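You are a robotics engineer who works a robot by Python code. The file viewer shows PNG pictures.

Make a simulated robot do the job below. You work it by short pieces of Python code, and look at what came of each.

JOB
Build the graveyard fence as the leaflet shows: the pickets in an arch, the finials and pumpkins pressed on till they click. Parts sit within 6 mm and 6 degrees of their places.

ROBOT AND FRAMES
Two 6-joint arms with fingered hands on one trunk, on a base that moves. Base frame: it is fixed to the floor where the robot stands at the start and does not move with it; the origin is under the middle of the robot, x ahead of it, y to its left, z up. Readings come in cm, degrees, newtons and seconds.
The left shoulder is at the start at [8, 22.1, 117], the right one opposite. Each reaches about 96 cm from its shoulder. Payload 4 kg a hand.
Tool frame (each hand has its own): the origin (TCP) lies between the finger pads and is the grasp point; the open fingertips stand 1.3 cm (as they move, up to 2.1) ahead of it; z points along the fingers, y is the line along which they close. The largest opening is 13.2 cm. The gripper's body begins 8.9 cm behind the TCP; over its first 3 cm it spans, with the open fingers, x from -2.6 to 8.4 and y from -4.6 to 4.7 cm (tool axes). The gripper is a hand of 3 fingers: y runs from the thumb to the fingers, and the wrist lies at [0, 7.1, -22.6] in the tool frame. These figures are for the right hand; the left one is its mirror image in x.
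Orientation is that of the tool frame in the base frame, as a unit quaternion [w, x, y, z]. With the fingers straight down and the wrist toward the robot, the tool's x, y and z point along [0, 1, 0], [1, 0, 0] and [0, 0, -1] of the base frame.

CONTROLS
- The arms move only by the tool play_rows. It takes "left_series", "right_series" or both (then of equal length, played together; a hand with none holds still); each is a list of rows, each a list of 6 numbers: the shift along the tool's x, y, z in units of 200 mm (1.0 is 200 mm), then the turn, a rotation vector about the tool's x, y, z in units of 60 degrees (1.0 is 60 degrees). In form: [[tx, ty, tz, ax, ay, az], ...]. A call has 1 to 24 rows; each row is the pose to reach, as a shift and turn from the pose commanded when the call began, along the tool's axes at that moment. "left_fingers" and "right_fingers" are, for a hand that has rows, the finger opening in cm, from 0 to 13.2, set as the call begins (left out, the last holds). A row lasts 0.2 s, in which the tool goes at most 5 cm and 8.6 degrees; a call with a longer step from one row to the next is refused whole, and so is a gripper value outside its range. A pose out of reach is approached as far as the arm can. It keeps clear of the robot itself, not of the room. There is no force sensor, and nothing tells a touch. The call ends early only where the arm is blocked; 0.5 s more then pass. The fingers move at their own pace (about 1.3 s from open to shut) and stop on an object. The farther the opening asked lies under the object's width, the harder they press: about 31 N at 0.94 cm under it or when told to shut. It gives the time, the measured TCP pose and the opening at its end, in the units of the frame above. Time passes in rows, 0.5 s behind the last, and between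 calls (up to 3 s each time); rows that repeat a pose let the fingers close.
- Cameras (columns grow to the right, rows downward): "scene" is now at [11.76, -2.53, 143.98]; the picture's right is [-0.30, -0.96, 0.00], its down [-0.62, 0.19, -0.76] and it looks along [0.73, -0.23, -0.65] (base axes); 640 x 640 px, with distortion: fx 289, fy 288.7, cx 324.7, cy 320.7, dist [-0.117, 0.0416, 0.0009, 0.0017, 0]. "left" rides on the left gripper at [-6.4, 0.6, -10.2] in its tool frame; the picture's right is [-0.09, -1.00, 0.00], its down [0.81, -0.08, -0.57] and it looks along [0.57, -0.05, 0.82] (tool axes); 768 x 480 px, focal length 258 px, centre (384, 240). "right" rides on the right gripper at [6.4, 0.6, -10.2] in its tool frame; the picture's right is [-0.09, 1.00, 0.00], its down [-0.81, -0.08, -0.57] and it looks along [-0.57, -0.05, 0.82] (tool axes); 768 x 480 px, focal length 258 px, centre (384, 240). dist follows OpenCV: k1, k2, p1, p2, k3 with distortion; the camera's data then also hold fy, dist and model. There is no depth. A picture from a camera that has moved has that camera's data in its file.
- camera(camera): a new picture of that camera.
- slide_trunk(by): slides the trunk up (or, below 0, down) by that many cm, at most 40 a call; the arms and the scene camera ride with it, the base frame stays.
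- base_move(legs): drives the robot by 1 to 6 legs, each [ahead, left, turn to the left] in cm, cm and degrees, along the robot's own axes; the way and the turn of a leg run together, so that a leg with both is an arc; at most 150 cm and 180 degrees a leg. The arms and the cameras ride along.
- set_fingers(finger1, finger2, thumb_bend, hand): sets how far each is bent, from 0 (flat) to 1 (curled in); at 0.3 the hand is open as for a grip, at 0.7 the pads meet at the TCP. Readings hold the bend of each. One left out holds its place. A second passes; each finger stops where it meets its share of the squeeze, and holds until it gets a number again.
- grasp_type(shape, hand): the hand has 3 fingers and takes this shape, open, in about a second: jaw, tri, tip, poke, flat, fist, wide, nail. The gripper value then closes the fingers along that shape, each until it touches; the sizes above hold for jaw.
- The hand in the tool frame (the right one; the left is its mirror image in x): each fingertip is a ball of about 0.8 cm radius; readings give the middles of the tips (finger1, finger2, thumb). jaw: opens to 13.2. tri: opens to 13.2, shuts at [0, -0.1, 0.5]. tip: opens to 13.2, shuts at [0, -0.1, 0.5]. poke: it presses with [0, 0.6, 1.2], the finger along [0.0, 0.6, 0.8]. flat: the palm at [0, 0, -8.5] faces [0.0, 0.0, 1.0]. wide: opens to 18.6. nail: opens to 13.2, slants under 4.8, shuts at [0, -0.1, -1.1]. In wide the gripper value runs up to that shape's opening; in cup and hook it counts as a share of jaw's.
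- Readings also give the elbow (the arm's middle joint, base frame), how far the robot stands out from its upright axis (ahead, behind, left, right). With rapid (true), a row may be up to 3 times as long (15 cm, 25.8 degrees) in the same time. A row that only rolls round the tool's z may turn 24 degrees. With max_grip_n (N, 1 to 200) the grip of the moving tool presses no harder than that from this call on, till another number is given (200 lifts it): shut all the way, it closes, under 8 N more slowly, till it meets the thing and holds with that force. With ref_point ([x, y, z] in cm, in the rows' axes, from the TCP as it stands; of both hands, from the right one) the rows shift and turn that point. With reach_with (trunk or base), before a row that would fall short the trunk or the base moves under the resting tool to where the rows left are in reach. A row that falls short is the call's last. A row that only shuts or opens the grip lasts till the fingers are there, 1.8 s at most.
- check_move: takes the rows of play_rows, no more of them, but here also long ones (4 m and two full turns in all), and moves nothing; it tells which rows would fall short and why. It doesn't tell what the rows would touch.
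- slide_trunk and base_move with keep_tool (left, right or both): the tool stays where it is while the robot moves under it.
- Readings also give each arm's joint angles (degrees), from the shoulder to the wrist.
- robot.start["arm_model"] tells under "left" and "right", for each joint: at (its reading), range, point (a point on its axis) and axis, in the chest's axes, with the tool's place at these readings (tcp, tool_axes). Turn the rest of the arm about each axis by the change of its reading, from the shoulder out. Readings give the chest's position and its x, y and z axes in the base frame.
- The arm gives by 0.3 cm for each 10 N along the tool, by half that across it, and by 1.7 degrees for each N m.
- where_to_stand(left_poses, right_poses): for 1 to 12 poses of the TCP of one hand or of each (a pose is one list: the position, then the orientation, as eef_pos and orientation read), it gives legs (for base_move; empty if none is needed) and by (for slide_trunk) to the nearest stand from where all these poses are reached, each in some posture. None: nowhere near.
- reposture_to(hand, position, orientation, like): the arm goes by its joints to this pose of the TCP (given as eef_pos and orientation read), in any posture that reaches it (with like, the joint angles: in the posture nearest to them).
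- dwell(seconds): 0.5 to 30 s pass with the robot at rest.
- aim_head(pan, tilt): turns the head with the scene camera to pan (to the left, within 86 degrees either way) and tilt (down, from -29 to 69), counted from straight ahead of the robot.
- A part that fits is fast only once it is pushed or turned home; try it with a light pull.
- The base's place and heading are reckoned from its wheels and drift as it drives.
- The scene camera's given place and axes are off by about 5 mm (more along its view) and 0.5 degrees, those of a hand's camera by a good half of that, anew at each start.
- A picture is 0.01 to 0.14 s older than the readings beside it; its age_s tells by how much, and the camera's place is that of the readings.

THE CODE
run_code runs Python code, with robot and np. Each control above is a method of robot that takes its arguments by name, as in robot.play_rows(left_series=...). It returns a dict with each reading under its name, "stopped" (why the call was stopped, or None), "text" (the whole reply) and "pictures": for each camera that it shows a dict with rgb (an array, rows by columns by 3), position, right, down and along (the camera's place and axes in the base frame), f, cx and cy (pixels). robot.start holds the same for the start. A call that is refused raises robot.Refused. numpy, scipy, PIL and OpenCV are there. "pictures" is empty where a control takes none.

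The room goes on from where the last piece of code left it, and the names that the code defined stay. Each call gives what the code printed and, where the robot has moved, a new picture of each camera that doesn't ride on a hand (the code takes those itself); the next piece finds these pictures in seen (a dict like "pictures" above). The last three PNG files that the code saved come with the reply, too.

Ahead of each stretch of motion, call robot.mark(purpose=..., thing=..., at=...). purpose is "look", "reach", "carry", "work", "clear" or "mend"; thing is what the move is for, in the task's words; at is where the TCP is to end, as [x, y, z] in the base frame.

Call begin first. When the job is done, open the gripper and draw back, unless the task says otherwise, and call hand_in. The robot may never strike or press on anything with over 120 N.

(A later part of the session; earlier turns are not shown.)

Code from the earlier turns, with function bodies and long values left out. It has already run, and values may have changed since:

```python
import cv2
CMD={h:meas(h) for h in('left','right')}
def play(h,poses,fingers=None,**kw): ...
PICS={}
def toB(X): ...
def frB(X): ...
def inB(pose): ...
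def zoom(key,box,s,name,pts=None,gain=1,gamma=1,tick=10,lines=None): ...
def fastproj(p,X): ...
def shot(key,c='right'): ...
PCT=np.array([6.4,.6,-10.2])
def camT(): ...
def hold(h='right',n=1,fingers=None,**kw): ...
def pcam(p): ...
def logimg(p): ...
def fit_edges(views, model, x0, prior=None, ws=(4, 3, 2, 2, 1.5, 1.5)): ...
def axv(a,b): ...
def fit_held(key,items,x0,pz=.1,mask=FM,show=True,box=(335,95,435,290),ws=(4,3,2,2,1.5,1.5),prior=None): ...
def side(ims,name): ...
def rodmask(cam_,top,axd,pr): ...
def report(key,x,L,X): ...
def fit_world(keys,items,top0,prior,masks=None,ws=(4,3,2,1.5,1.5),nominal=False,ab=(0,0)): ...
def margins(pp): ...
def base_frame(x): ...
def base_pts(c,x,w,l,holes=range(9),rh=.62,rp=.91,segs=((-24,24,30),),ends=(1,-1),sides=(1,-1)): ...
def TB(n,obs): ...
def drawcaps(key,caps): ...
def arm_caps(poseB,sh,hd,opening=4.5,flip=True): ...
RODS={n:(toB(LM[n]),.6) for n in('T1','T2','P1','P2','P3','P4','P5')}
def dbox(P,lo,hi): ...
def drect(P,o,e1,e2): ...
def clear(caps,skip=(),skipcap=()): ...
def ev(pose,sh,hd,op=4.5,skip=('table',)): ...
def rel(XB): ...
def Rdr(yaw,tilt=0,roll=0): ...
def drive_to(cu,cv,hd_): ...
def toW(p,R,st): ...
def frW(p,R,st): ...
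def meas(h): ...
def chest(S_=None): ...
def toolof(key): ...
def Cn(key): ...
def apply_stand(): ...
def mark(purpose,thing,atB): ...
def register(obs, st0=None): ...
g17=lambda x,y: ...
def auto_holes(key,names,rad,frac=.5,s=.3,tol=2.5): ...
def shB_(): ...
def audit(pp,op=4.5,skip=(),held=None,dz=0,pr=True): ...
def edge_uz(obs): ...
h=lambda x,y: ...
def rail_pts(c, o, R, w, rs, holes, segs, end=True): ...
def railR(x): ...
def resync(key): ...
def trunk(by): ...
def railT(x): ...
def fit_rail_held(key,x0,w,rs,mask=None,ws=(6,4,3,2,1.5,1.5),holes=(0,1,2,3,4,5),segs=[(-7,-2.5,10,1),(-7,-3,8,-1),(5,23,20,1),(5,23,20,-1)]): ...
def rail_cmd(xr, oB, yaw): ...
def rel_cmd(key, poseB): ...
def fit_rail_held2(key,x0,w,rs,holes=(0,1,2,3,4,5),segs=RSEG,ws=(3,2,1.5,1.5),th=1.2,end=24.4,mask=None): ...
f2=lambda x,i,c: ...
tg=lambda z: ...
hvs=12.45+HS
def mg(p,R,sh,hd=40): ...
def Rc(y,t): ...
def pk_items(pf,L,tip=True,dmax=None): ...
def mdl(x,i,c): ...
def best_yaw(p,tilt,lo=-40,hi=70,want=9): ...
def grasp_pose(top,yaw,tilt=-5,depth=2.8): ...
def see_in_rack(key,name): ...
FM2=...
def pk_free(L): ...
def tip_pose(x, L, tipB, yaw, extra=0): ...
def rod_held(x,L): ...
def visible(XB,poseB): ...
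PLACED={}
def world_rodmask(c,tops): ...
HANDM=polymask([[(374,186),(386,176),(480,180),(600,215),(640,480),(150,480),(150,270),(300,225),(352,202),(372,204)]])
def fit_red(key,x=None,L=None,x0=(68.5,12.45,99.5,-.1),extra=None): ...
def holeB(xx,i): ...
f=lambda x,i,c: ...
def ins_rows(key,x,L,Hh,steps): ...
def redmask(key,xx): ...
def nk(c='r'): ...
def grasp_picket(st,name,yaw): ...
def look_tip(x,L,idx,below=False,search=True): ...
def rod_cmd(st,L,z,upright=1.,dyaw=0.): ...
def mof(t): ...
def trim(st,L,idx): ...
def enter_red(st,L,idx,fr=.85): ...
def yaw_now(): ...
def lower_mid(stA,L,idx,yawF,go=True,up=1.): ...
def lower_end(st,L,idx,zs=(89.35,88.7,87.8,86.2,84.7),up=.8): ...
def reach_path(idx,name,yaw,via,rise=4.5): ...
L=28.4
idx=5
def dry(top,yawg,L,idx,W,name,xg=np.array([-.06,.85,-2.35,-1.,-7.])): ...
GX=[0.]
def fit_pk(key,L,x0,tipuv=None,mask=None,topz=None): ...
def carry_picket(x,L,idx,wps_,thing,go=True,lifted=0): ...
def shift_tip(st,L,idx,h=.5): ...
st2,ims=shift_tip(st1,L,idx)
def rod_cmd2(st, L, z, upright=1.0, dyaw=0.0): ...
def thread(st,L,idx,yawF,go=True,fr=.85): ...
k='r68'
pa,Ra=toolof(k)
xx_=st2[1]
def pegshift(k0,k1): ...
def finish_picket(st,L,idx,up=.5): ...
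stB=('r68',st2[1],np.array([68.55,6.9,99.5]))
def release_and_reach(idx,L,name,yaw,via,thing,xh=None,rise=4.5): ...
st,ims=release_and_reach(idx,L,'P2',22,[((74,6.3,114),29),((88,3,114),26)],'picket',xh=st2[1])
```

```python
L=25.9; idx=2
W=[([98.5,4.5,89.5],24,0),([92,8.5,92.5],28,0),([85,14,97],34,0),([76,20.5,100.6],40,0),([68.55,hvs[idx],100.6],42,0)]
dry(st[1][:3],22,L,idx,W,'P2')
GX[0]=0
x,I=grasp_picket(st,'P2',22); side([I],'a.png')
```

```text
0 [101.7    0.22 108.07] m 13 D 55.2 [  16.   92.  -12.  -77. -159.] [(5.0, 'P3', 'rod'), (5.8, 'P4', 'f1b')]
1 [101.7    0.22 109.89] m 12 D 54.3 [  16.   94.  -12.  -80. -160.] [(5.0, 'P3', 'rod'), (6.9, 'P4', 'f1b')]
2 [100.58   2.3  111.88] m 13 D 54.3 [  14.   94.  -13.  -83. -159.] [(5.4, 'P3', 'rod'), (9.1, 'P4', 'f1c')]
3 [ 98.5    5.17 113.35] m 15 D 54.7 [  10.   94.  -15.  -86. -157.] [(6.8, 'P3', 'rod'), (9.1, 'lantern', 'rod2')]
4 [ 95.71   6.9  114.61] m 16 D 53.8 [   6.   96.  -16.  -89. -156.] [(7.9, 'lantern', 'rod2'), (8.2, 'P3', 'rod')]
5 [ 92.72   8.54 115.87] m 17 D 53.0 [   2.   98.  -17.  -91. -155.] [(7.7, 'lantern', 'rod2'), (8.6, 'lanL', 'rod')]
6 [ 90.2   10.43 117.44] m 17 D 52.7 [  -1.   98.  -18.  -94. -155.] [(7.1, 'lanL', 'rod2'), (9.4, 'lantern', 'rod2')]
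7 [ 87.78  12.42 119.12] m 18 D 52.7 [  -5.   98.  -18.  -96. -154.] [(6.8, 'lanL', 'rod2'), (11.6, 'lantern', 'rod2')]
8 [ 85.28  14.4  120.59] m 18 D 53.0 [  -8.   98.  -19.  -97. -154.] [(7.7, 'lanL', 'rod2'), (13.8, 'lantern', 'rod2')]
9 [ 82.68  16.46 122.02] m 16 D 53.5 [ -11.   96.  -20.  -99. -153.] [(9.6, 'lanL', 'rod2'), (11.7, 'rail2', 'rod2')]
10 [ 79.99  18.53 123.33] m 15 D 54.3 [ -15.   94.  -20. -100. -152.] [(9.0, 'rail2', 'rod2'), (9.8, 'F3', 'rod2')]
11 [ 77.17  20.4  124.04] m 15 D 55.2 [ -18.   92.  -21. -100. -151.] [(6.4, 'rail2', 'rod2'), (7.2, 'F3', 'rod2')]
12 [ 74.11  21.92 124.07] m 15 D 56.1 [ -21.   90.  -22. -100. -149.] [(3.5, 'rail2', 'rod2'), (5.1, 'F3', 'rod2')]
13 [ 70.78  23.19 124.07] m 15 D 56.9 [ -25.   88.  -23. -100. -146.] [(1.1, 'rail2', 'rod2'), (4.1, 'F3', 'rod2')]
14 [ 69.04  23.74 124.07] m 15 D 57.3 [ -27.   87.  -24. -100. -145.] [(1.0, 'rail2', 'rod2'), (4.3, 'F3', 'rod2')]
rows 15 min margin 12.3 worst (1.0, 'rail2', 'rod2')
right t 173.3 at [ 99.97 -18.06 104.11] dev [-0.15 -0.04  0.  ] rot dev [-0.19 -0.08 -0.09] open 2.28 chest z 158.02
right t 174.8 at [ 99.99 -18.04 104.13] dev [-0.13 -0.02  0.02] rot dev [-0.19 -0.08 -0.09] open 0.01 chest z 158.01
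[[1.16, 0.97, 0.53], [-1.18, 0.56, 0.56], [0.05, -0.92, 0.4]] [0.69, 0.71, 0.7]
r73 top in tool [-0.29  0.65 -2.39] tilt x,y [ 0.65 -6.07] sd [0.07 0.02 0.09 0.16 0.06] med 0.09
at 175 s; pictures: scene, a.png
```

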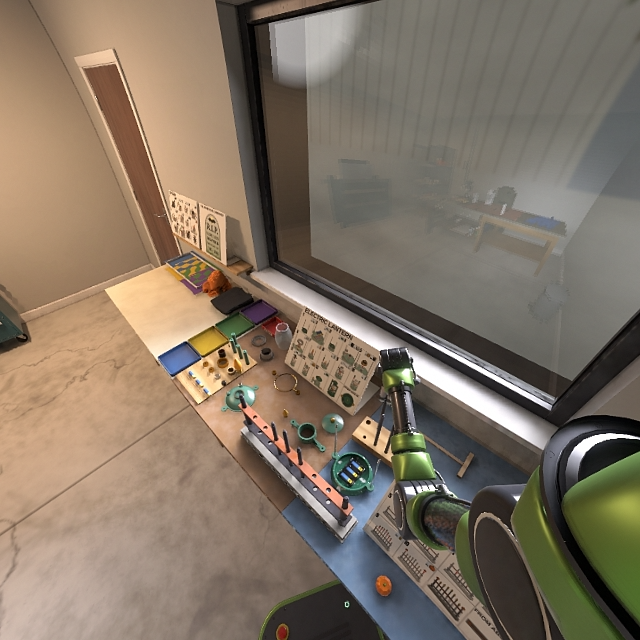

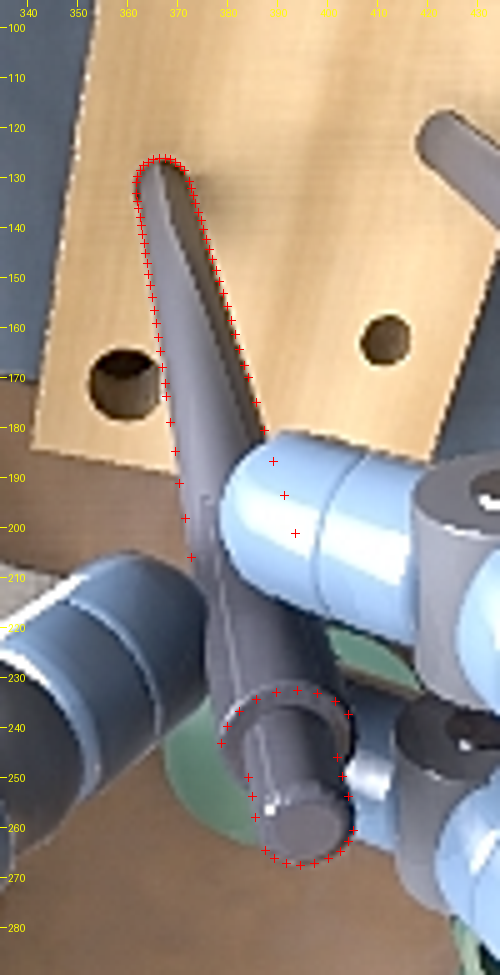

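```python
def free_top(key,x0,L):
    it=[('arc',.08,.39,95,265,16),('sil',.3,1.,.4,1,6),('sil',.3,1.,.4,-1,6),('arc',1.22,.6,-85,85,16),('sil',1.4,2.,.6,1,3),('sil',1.4,2.,.6,-1,3),('sil',5,10,.6,1,6),('sil',5,10,.6,-1,6),('sil',10.5,L-.5,.6,1,18),('sil',10.5,L-.5,.6,-1,18),('arc',L-.1,.58,-70,70,12)]
    return fit_held(key,it,np.array(x0,float),mask=FM2,ws=(2,1.5,1.2,1.2,1.2),prior=lambda x:[(x[2]+2.5)/2])
for k_,x0_,L_ in (('r56',[-.05,.88,-2.36,-2.24,-7.96],28.4),('r66',[-.54,.88,-2.35,2.68,-7.2],28.4),('r63',[-.42,.84,-2.37,.47,-6.5],25.5),('r73',x,23.)):
    free_top(k_,x0_,L_); pa,Ra=toolof(k_); print('   tcp',toB(pa))
print(PCT)
```

```text
r56 top in tool [-0.14  0.88 -2.24] tilt x,y [-2.1  -7.98] sd [0.12 0.01 0.16 0.2  0.05] med 0.12
   tcp [ 68.86  17.84 125.98]
r66 top in tool [-0.59  0.89 -2.28] tilt x,y [ 2.77 -7.24] sd [0.1  0.01 0.12 0.19 0.05] med 0.14
   tcp [ 67.33   6.62 126.07]
r63 top in tool [-0.4   0.85 -2.39] tilt x,y [ 0.45 -6.58] sd [0.12 0.02 0.16 0.23 0.05] med 0.11
   tcp [102.26  -9.23 106.45]
r73 top in tool [-0.25  0.66 -2.43] tilt x,y [ 0.55 -6.11] sd [0.1  0.02 0.12 0.2  0.06] med 0.11
   tcp [101.73   0.15 103.97]
[  6.4   0.6 -10.2]
at 175 s; pictures: none, as the robot has not moved
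```

```python
GX[0]=-.25
x=carry_picket(x,L,idx,W,'picket')
st1,ims=look_tip(x,L,idx); side(ims,'a.png')
```

```text
rows 15 min margin 12.0 worst (1.0, 'rail2', 'rod2')
right t 179.5 at [ 72.27  10.88 124.12] dev [0.15 0.1  0.06] rot dev [ 0.09  0.29 -0.23] open 0.01 chest z 157.81
[[1.18, 0.99, 0.64], [-1.11, 0.46, 0.32], [-0.02, -0.76, 0.33]]
r74 red rail [ 68.75  12.06 101.09  -0.12] sd [0.03 0.07 0.23 0.07] med 0.07
r74 top in tool [-0.21  0.84 -2.38] tilt x,y [-1.13 -6.61] sd [0.06 0.02 0.08 0.13 0.06] med 0.16
tip [ 68.36  23.96 100.75] hole [ 68.78  23.06 101.09] tip-hole [-0.42  0.89 -0.34] lean of foot u,v deg [-0.4  1.3]
at 179 s; pictures: scene, a.png
```

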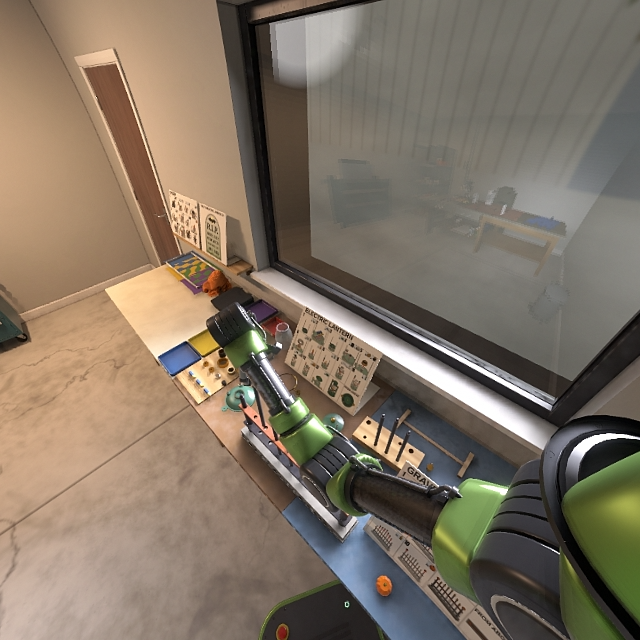

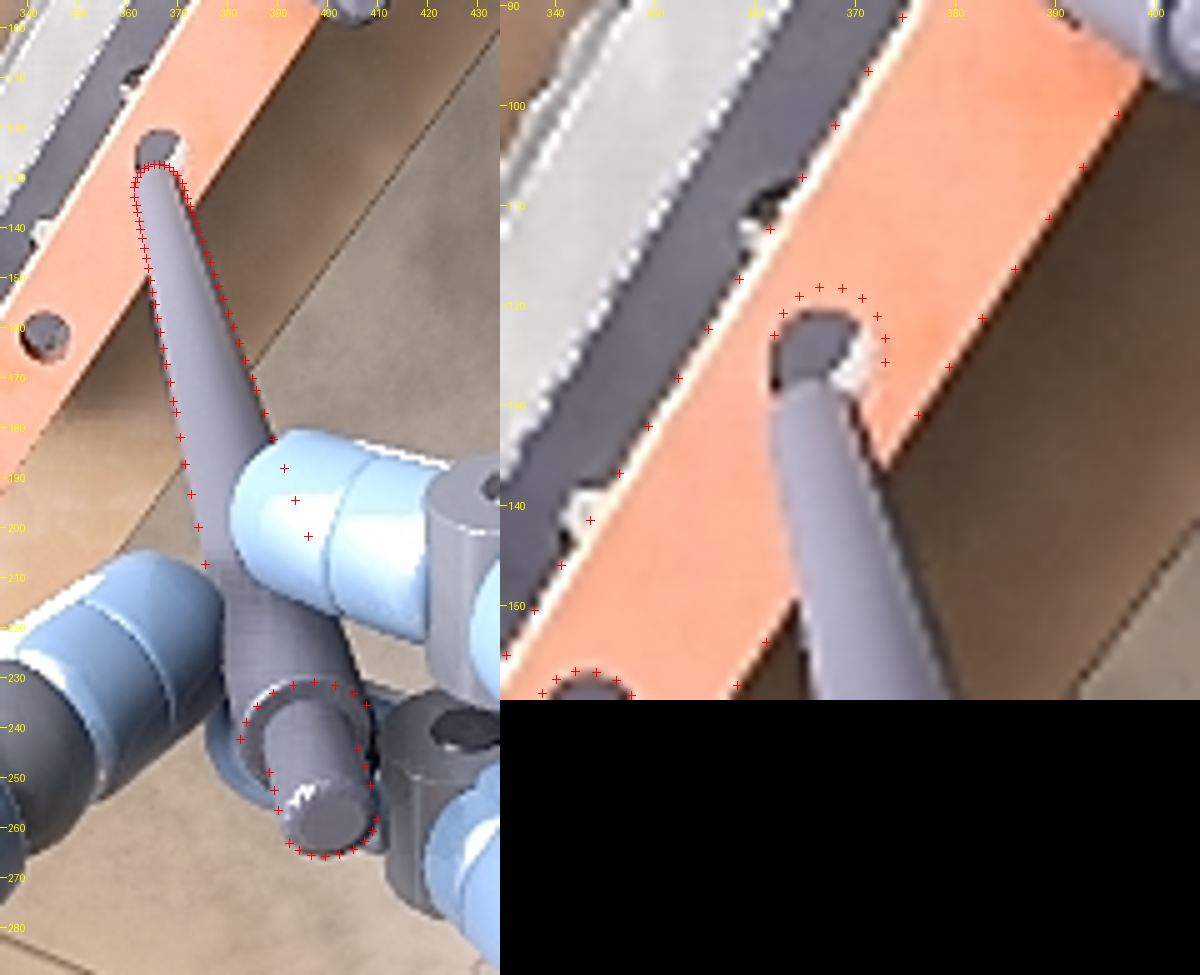

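```python
def fit_red(key,x=None,L=None,x0=(68.53,12.4,-.1),extra=None):
    c=pcam(Cn(key)); m=HANDM|world_rodmask(c,[(t_,.6) for t_ in PLACED.values()]+[(RODS[n][0],.8) for n in('postL','postR')])
    if x is not None: m=m|rodmask(pcam(camT()),x[:3],axv(*x[3:]),[(0,.6),(L,.6)])
    full=lambda y:np.array([y[0],y[1],99.53,y[2]])
    def f(y,i,c): y=full(y); return rail_pts(c,frB(y[:3]),railR(np.r_[y,0,0]),1.3,(.86,.68),[i for i in range(1,8) if i not in PLACED],[(-23,23,70,1),(-23,23,70,-1)])
    xx,sd,e=fit_edges([(c,logimg(PICS[key]),m)],f,x0,lambda y:[(y[2]+.1)/.4,(y[1]-12.4)/.5],ws=(3,2,1.5,1.2,1.2)); print(key,'red rail',xx,'sd',sd,'med %.2f'%e)
    uv=fastproj(c,f(xx,0,c)[0]); ok=(uv[:,0]>0)&(uv[:,0]<767)&(uv[:,1]>0)&(uv[:,1]<479); uv=uv[ok]; uv=uv[m[uv[:,1].astype(int),uv[:,0].astype(int)]==0]
    return full(xx),uv
k=st1[0]; xx,uv=fit_red(k,st1[1],L); st1=(k,st1[1],holeB(xx,idx)); report(k,st1[1],L,frB(st1[2])); zoom(k,(325,100,405,180),10,'a.png',pts=uv)
```

```text
r74 red rail [68.6  12.5   0.02] sd [0.02 0.03 0.1 ] med 0.26
tip [ 68.36  23.96 100.75] hole [68.59 23.5  99.53] tip-hole [-0.23  0.46  1.22] lean of foot u,v deg [-0.4  1.3]
at 179 s; pictures: a.png
```

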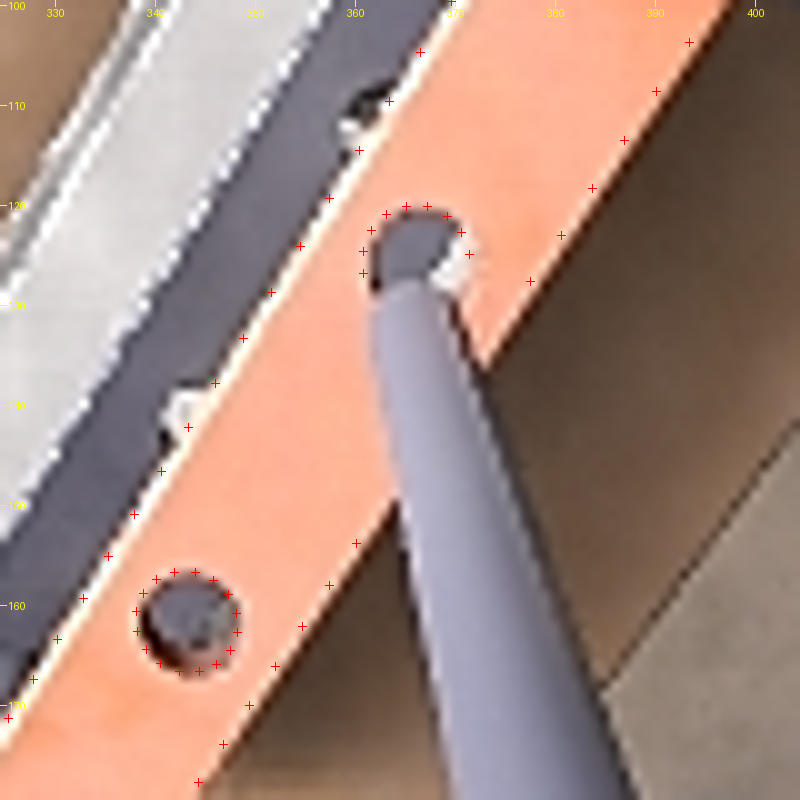

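```python
st2,ims=shift_tip(st1,L,idx,.45); side(ims,'a.png'); thread(st2,L,idx,30,go=False)
```

```text
margin 15.9
right t 180.3 at [ 72.26  10.31 123.32] dev [-0.01  0.03  0.03] rot dev [ 0.09  0.29 -0.23] open 0.01 chest z 157.81
r75 red rail [68.55 12.44  0.05] sd [0.02 0.04 0.1 ] med 0.20
r75 top in tool [-0.21  0.84 -2.39] tilt x,y [-1.24 -6.56] sd [0.07 0.02 0.09 0.14 0.06] med 0.21
tip [68.45 23.44 99.88] hole [68.54 23.44 99.53] tip-hole [-0.1  -0.    0.35] lean of foot u,v deg [-0.65  1.33]
0 [ 69.35  23.04 123.24] m 16 D 55.9 [ -26.   90.  -23.  -99. -145.] [(13.3, 'F3', 'f1c'), (13.3, 'F4', 'f1c')]
1 [ 69.35  23.04 122.94] m 16 D 56.0 [ -26.   90.  -23.  -99. -145.] [(13.0, 'F3', 'f1c'), (13.0, 'F4', 'f1c')]
2 [ 69.35  23.04 122.34] m 17 D 56.1 [ -26.   90.  -23.  -98. -145.] [(12.4, 'F3', 'f1c'), (12.6, 'F4', 'f1c')]
3 [ 69.31  23.11 121.34] m 18 D 56.5 [ -26.   89.  -23.  -97. -144.] [(11.4, 'F3', 'f1c'), (11.8, 'F4', 'f1c')]
4 [ 69.24  23.25 119.71] m 20 D 57.2 [ -26.   87.  -24.  -95. -142.] [(9.9, 'F3', 'f1c'), (10.8, 'F4', 'f1c')]
5 [ 69.17  23.38 117.92] m 21 D 58.2 [ -27.   85.  -25.  -94. -138.] [(8.3, 'F3', 'f1c'), (9.8, 'F4', 'f1c')]
6 [ 69.12  23.46 116.12] m 22 D 59.1 [ -27.   82.  -27.  -93. -135.] [(6.7, 'F3', 'f1c'), (9.0, 'F4', 'f1c')]
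7 [ 69.11  23.48 114.62] m 23 D 59.8 [ -27.   80.  -28.  -92. -131.] [(5.4, 'F3', 'f1c'), (8.4, 'F4', 'f1c')]
8 [ 69.11  23.46 113.62] m 23 D 60.2 [ -27.   79.  -28.  -92. -129.] [(4.5, 'F3', 'f1c'), (8.0, 'F4', 'f1b')]
9 [ 69.11  23.45 113.07] m 24 D 60.5 [ -27.   78.  -29.  -91. -129.] [(4.1, 'F3', 'f1c'), (7.8, 'F4', 'f1b')]
rows 10 min margin 16.0 worst (4.1, 'F3', 'f1c')
at 180 s; pictures: scene, a.png
```

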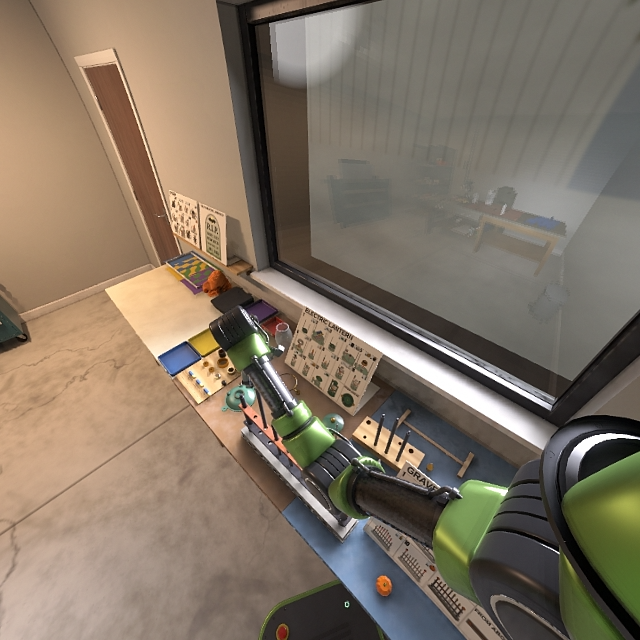

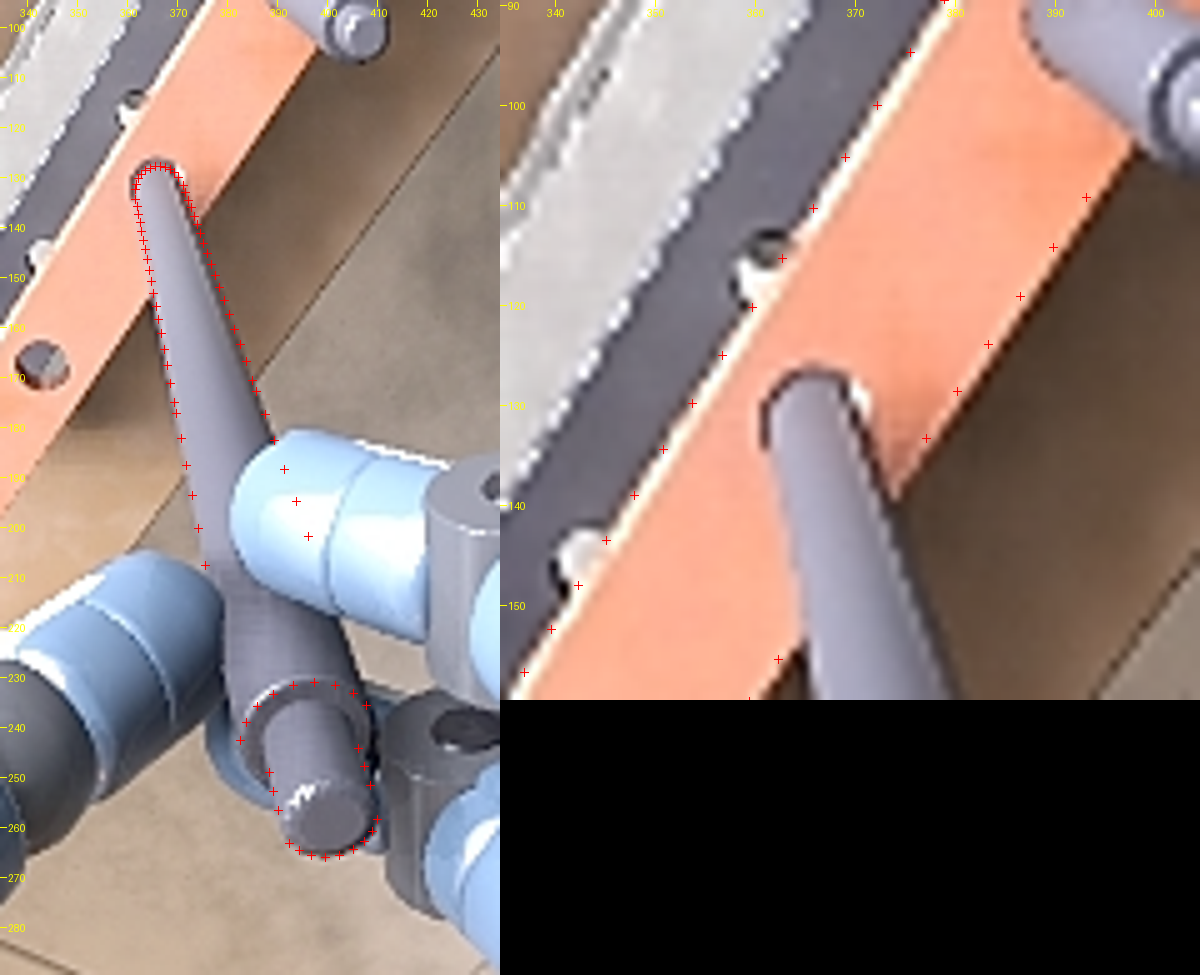

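```python
def thread_all(st,L,idx,yawF,fr=.85):
    z0=st[2][2]; dy=yawF-yaw_now()
    Z_=[(z0+.25,0,0),(z0-.05,0,0),(z0-.6,0,0),(z0-1.6,.1,0.03),(96.3,.35,.15),(94.5,.65,.35),(92.7,.9,.6),(91.2,1,.82),(90.2,1,.96),(89.65,1,1)]
    pp=[rod_cmd2(st,L,z,u_,dy*f_) for z,u_,f_ in Z_]
    e=(pp[0][0]-PICS[st[0]]['cmd'][0])*[1,1,0]*(1-fr); pp=[(p-e,R) for p,R in pp]
    m,w=audit(pp,.3,skip=('table',),pr=False); assert m>1. and w[0]>.7
    play('right',pp[:4]); k=nk(); shot(k); s=pegshift(st[0],k); print('shift',s)
    if abs(s[1])>2.5: return [zoom(k,(335,90,435,290),5,None)]
    play('right',pp[4:]); k=nk(); shot(k); print('shift',pegshift(st[0],k))
    xx,uv=fit_red(k,st[1],L); Hh=holeB(xx,idx); report(k,st[1],L,frB(Hh))
    pa,Ra=toolof(k); e=toB(pa+Ra@st[1][:3])-Hh; print('top-hole',e)
    global stB; stB=(k,st[1],Hh)
    if np.hypot(*e[:2])>.55: return [zoom(k,(335,90,435,290),5,None,pts=uv)]
    return finish_picket(stB,L,idx,up=.7)
side(thread_all(st2,L,idx,30),'a.png')
```

```text
rows 10 min margin 16.0 worst (4.1, 'F3', 'f1c')
right t 181.6 at [ 72.43  10.36 121.41] dev [0.1  0.02 0.07] rot dev [-0.21  0.03 -0.35] open 0.01 chest z 157.81
shift [ 0.28 -0.19]
right t 183.2 at [ 72.35  10.68 113.2 ] dev [ 0.16 -0.03  0.13] rot dev [ 0.02  0.14 -0.32] open 0.01 chest z 157.81
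shift [ 0.29 -0.06]
r77 red rail [68.59 12.42 -0.02] sd [0.02 0.05 0.14] med 0.20
tip [68.62 23.44 89.6 ] hole [68.6  23.42 99.53] tip-hole [ 0.02  0.02 -9.93] lean of foot u,v deg [ 0.17 -0.2 ]
top-hole [-0.05  0.11 15.97]
rows 3 min margin 24.2 worst (2.9, 'F3', 'f1c')
right t 184.3 at [ 72.25  10.74 111.49] dev [0.05 0.1  0.22] rot dev [-0.14  0.04 -0.32] open 0.01 chest z 157.81
shift [ 0.5 -0. ]
rows 7 min margin 28.3 worst (1.5, 'F3', 'f1a')
right t 186.0 at [ 72.18  10.73 104.3 ] dev [-0.02  0.09  0.23] rot dev [-0.14  0.04 -0.32] open 0.01 chest z 157.81
shift [0.64 0.14] tcp [ 69.1   23.46 104.3 ]
at 186 s; pictures: scene, a.png
```

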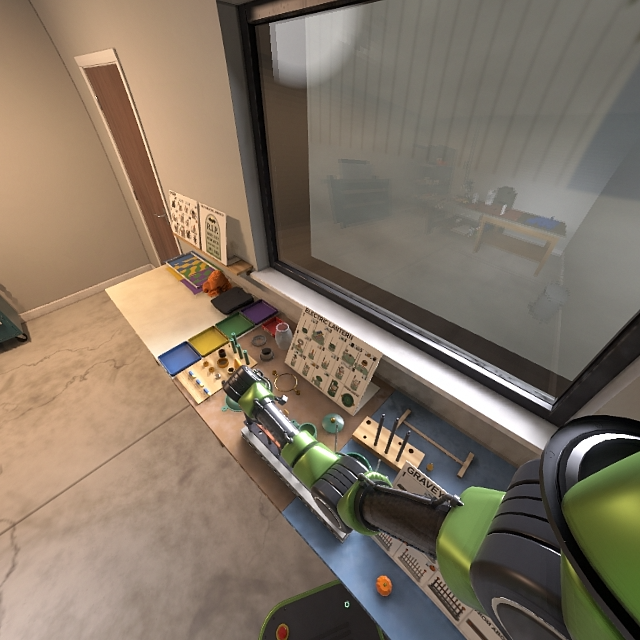

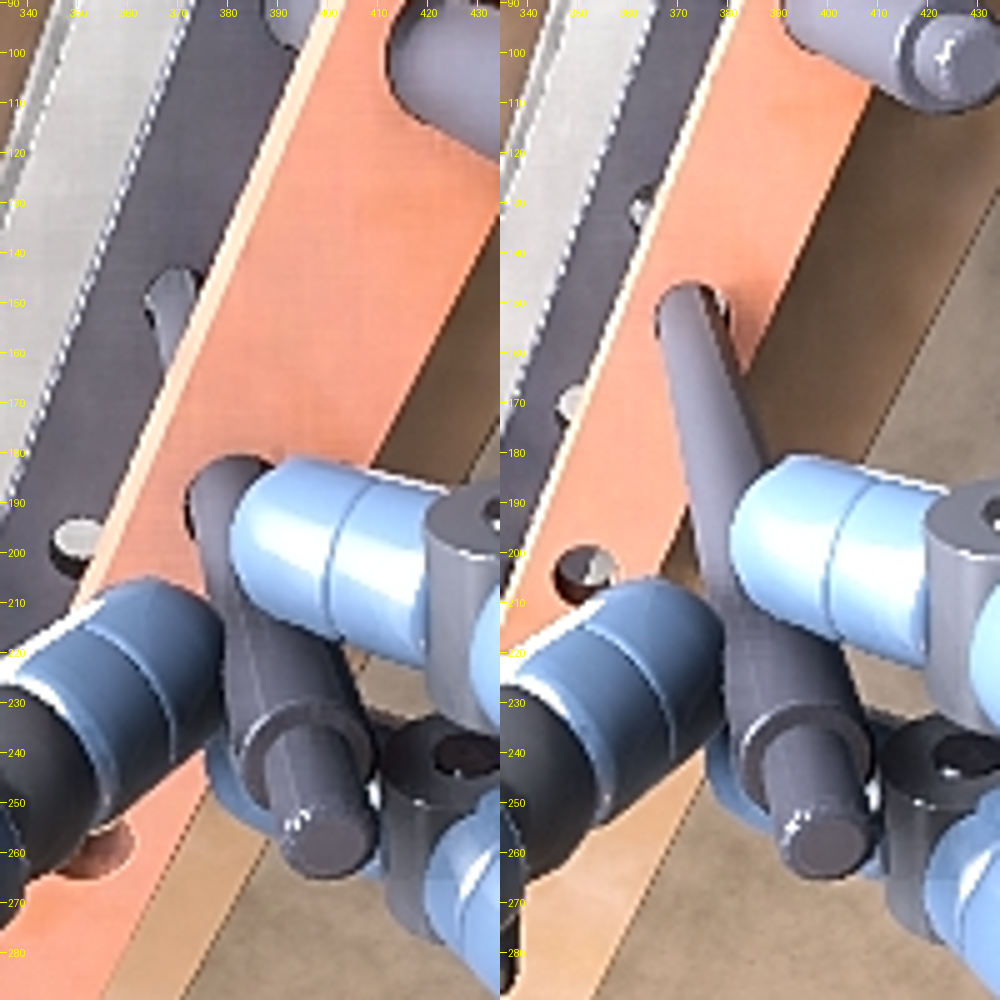

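```python
print(ev(grasp_pose(RODS['P4'][0],18,-5.7),*shB_(),2.2,('P4',)))
st,ims=release_and_reach(idx,L,'P4',18,[((75,21.5,112.5),29),((86,7,112.5),24)],'picket',xh=st2[1]); side(ims,'a.png')
L=25.9; idx=6
W=[([91.5,-7,91],22,1),([88,-5.5,94.5],29,3),([84,-2.5,97.5],38,4),([76,0,100.4],51,6),([68.55,hvs[idx],100.6],61,3)]
dry(st[1][:3],18,L,idx,W,'P4')
```

```text
(15.1, (1.6, 'P5', 'f1c'))
rows 13 min margin 12.4 worst (1.6, 'F3', 'f1b')
right t 187.5 at [ 72.19  10.73 104.3 ] dev [-0.01  0.09  0.23] rot dev [-0.14  0.04 -0.32] open 2.99 chest z 157.81
['r80'] top [ 68.35  23.43 106.52] lean u,v [-0.07 -0.12] sd [0.04 0.05 0.1  0.25 0.3 ] med 0.13
rows 10 min margin 12.4 worst (3.7, 'P4', 'thc')
right t 190.8 at [ 93.34 -24.24 111.41] dev [-0.05  0.11  0.15] rot dev [ 0.17  0.12 -0.04] open 2.98 chest z 157.84
['r81'] top [ 95.72  -7.22 106.48] lean u,v [-0.11  0.25] sd [0.02 0.04 0.05 0.08 0.11] med 0.15
0 [ 96.07  -7.21 108.07] m 14 D 47.3 [  18.  110.  -13.  -82. -158.] [(2.7, 'P3', 'rod2'), (3.4, 'P5', 'rod')]
1 [ 96.07  -7.21 109.88] m 13 D 46.3 [  18.  112.  -13.  -85. -159.] [(2.7, 'P3', 'rod2'), (3.5, 'P5', 'rod')]
2 [ 94.24  -7.19 112.57] m 12 D 43.9 [  16.  117.  -14.  -90. -160.] [(3.4, 'P3', 'rod2'), (4.0, 'P5', 'rod')]
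3 [ 91.18  -6.99 114.92] m 11 D 41.0 [  12.  123.  -15.  -95. -161.] [(5.1, 'P3', 'rod2'), (5.8, 'P5', 'rod2')]
4 [ 88.48  -6.3  117.18] m 9 D 38.3 [   9.  128.  -15.  -98. -163.] [(5.9, 'lanR', 'rod'), (6.5, 'P3', 'rod2')]
5 [ 85.89  -4.98 119.2 ] m 8 D 36.5 [   4.  131.  -15. -101. -164.] [(5.5, 'lanR', 'rod2'), (8.2, 'P3', 'rod2')]
6 [ 83.28  -3.28 120.92] m 6 D 35.4 [  -1.  133.  -15. -103. -166.] [(6.6, 'lanR', 'rod2'), (7.3, 'lanL', 'rod2')]
7 [ 80.15  -2.49 122.37] m 5 D 33.8 [  -6.  136.  -15. -105. -167.] [(6.4, 'lanL', 'rod2'), (7.9, 'lanR', 'rod2')]
8 [ 76.72  -1.95 123.51] m 5 D 32.2 [ -11.  139.  -16. -107. -167.] [(7.2, 'lanL', 'rod2'), (7.3, 'rail2', 'rod2')]
9 [ 73.36  -1.09 123.9 ] m 5 D 31.8 [ -17.  140.  -16. -108. -167.] [(4.0, 'rail2', 'rod2'), (7.6, 'F5', 'rod2')]
10 [ 70.01   0.11 124.04] m 5 D 32.5 [ -22.  139.  -16. -110. -167.] [(1.1, 'rail2', 'rod2'), (5.1, 'F5', 'rod2')]
11 [ 68.33   0.81 124.06] m 4 D 33.1 [ -25.  138.  -16. -111. -167.] [(1.0, 'rail2', 'rod2'), (4.3, 'F5', 'rod2')]
rows 12 min margin 4.1 worst (1.0, 'rail2', 'rod2')
at 191 s; pictures: scene, a.png
```

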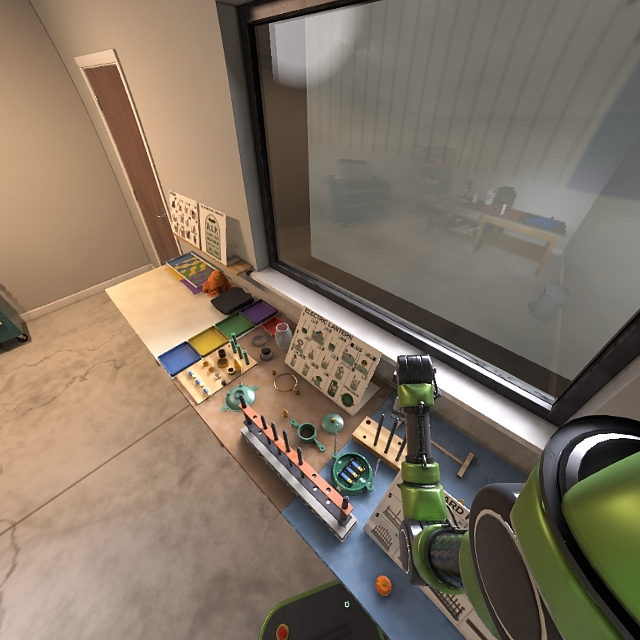

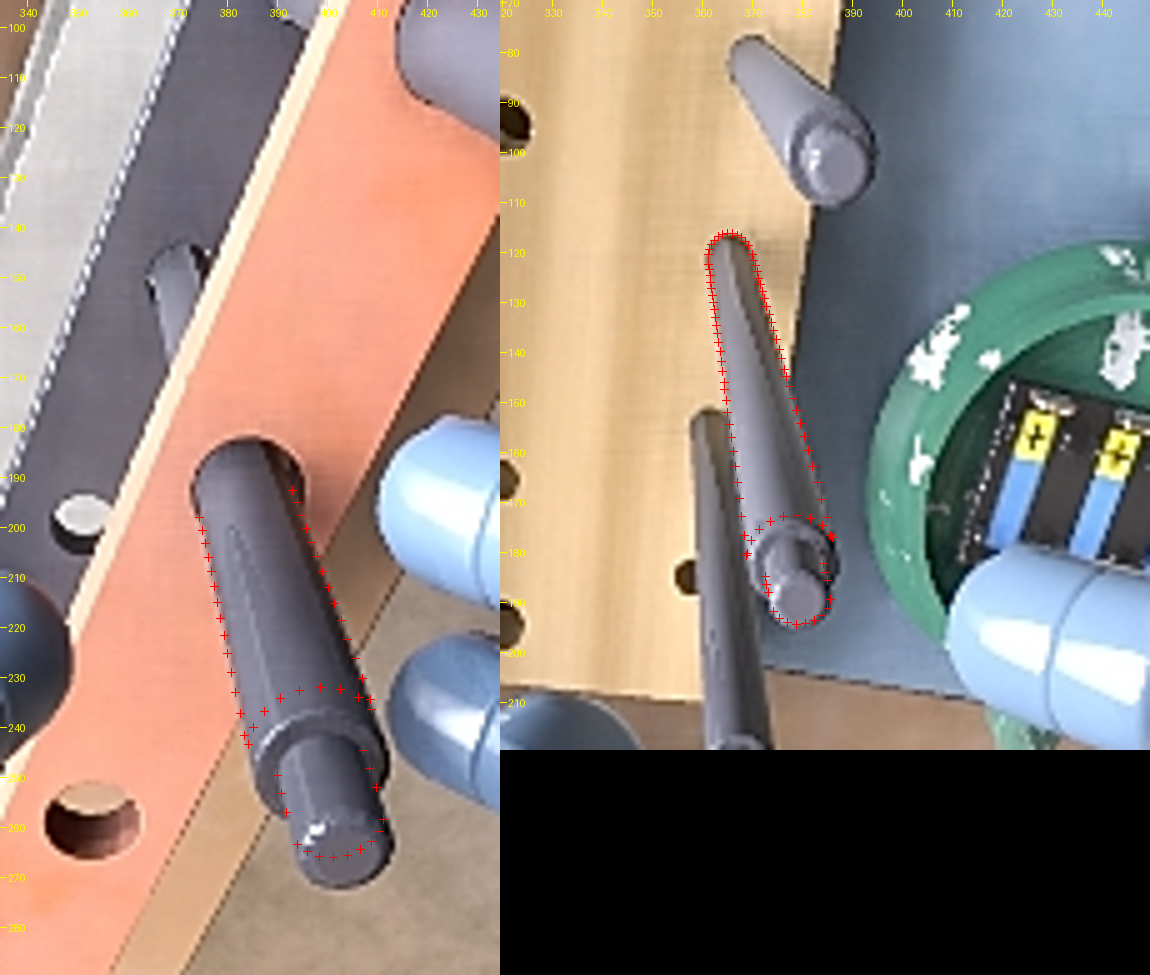

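```python
GX[0]=-.15
x,I=grasp_picket(st,'P4',18); side([I],'a.png')
```

```text
right t 191.8 at [ 93.31 -24.2  104.24] dev [-0.05 -0.03  0.17] rot dev [ 0.02  0.06 -0.02] open 2.31 chest z 157.84
right t 193.3 at [ 93.31 -24.2  104.23] dev [-0.05 -0.03  0.16] rot dev [ 0.19  0.07 -0.03] open 0.33 chest z 157.83
[[1.19, 0.7, 0.48], [-1.17, 0.65, 0.4], [0.01, -1.05, 0.23]] [0.7, 0.71, 0.68]
r82 top in tool [-0.26  0.48 -2.43] tilt x,y [ 0.56 -5.46] sd [0.09 0.02 0.11 0.19 0.06] med 0.14
at 193 s; pictures: scene, a.png
```

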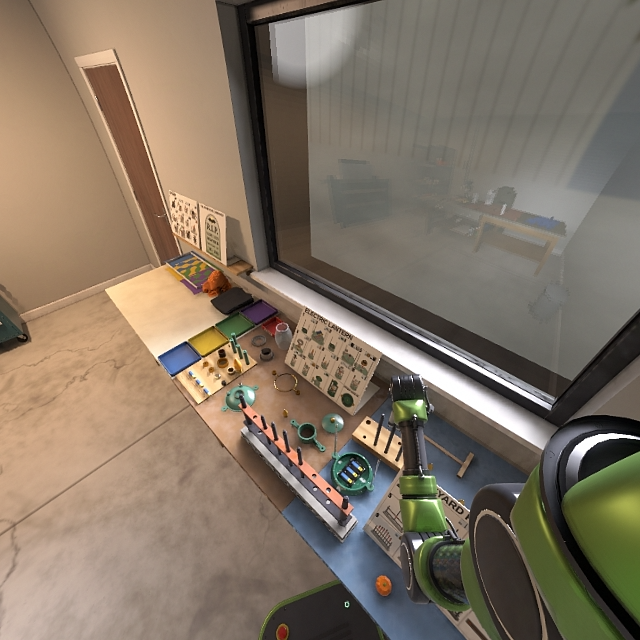

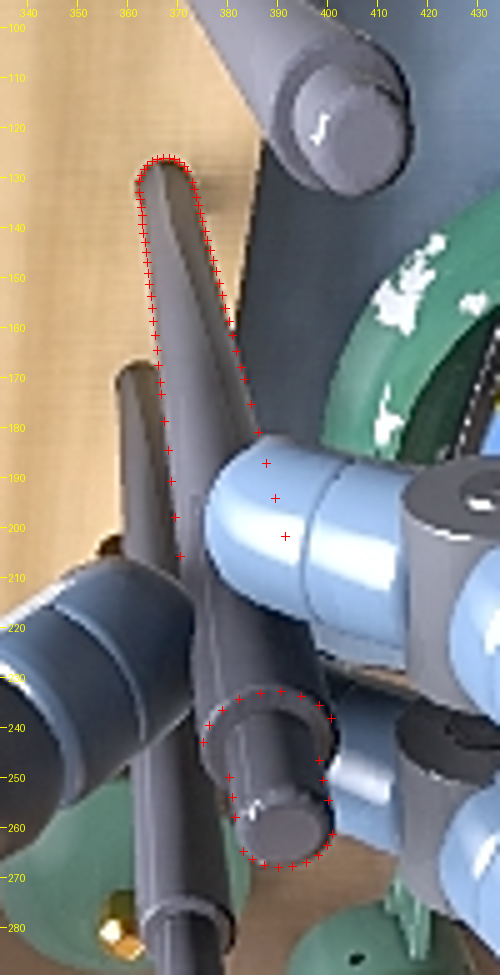

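```python
GX[0]=-.2
x=carry_picket(x,L,idx,W,'picket')
st1,ims=look_tip(x,L,idx); side(ims,'a.png')
```

```text
rows 12 min margin 5.3 worst (1.0, 'rail2', 'rod2')
right t 196.7 at [ 67.23 -11.61 124.17] dev [-0.05  0.15  0.16] rot dev [-0.23 -0.05 -0.41] open 0.34 chest z 157.83
[[1.19, 0.7, 0.48], [-1.17, 0.65, 0.4], [0.01, -1.05, 0.23]]
r83 red rail [68.53 12.46 -0.1 ] sd [0.01 0.04 0.06] med 0.35
r83 top in tool [-0.28  0.51 -2.41] tilt x,y [ 0.36 -5.47] sd [0.06 0.01 0.08 0.14 0.06] med 0.15
tip [ 68.77   1.39 100.56] hole [68.51  1.46 99.53] tip-hole [ 0.26 -0.06  1.03] lean of foot u,v deg [1.85 2.23]
at 197 s; pictures: scene, a.png
```

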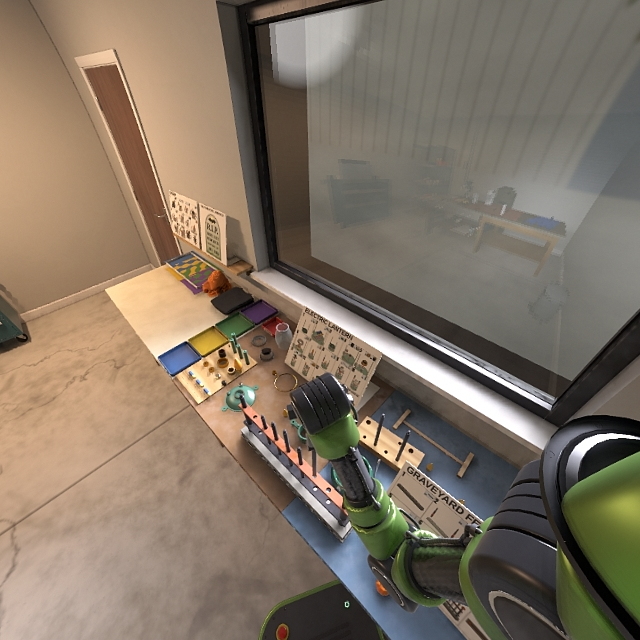

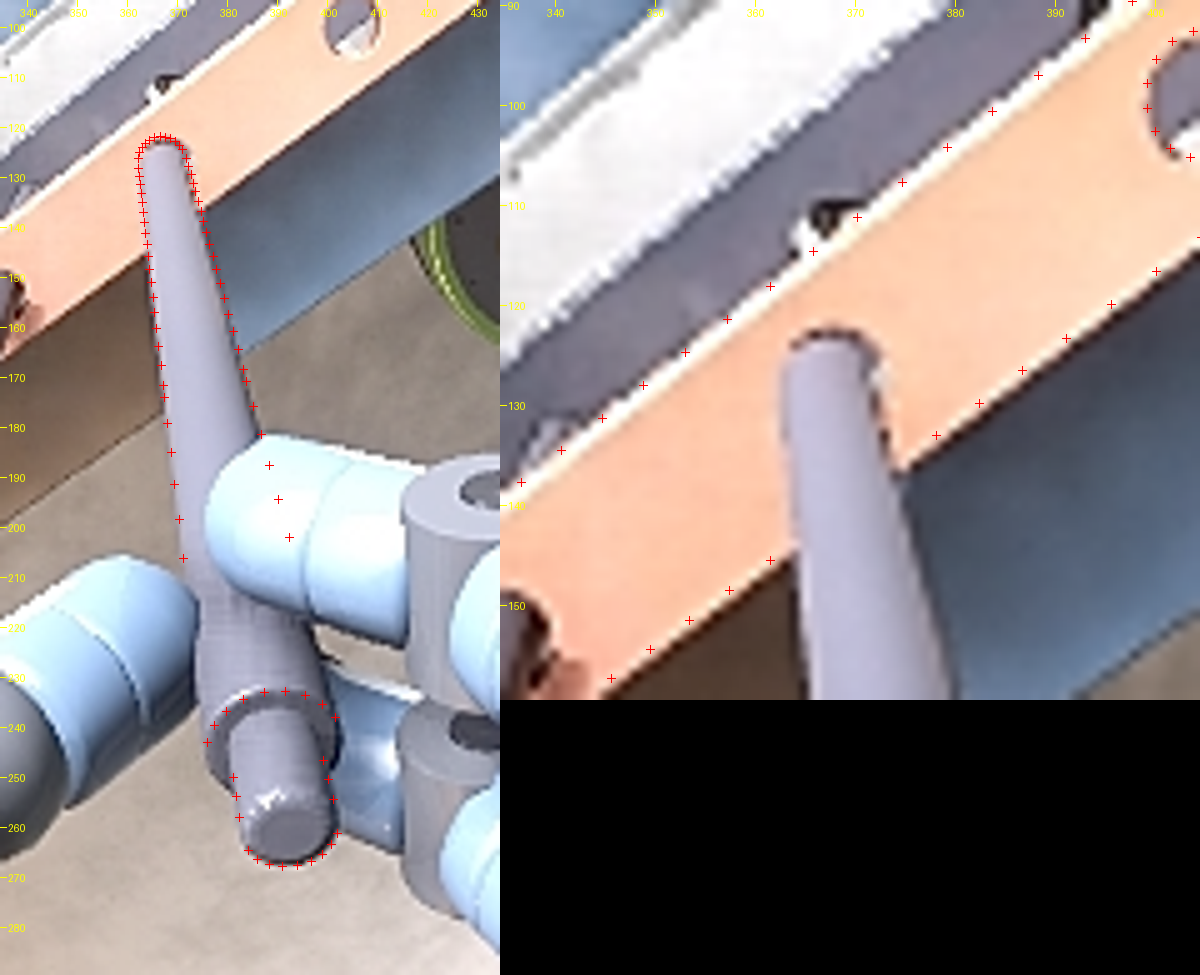

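```python
st2=st1
side(thread_all(st2,L,idx,30,fr=.6),'a.png')
```

```text
rows 10 min margin 6.4 worst (5.1, 'F5', 'thc')
right t 198.1 at [ 67.19 -11.73 121.51] dev [-0.08 -0.14  0.12] rot dev [ 0.25 -0.06  0.  ] open 0.34 chest z 157.83
shift [ 0.47 -0.04]
right t 199.6 at [ 67.93 -11.1  113.31] dev [-0.09  0.03  0.19] rot dev [-0.13 -0.07 -0.07] open 0.34 chest z 157.83
shift [0.74 0.1 ]
r85 red rail [68.62 12.41 -0.54] sd [0.04 0.02 0.13] med 0.24
tip [68.64  1.45 89.74] hole [68.52  1.41 99.53] tip-hole [ 0.12  0.04 -9.79] lean of foot u,v deg [0.13 0.11]
top-hole [ 0.06 -0.01 16.11]
rows 3 min margin 14.9 worst (4.2, 'F5', 'f2c')
right t 200.9 at [ 67.79 -10.99 111.44] dev [-0.14  0.14  0.27] rot dev [-0.07 -0.18 -0.01] open 0.34 chest z 157.83
shift [0.72 0.17]
rows 7 min margin 19.8 worst (3.5, 'F5', 'thb')
right t 202.6 at [ 67.94 -11.05 104.2 ] dev [0.   0.08 0.23] rot dev [ 0.03 -0.25 -0.01] open 0.34 chest z 157.84
shift [1.04 0.47] tcp [ 68.82   1.28 104.2 ]
at 203 s; pictures: scene, a.png
```

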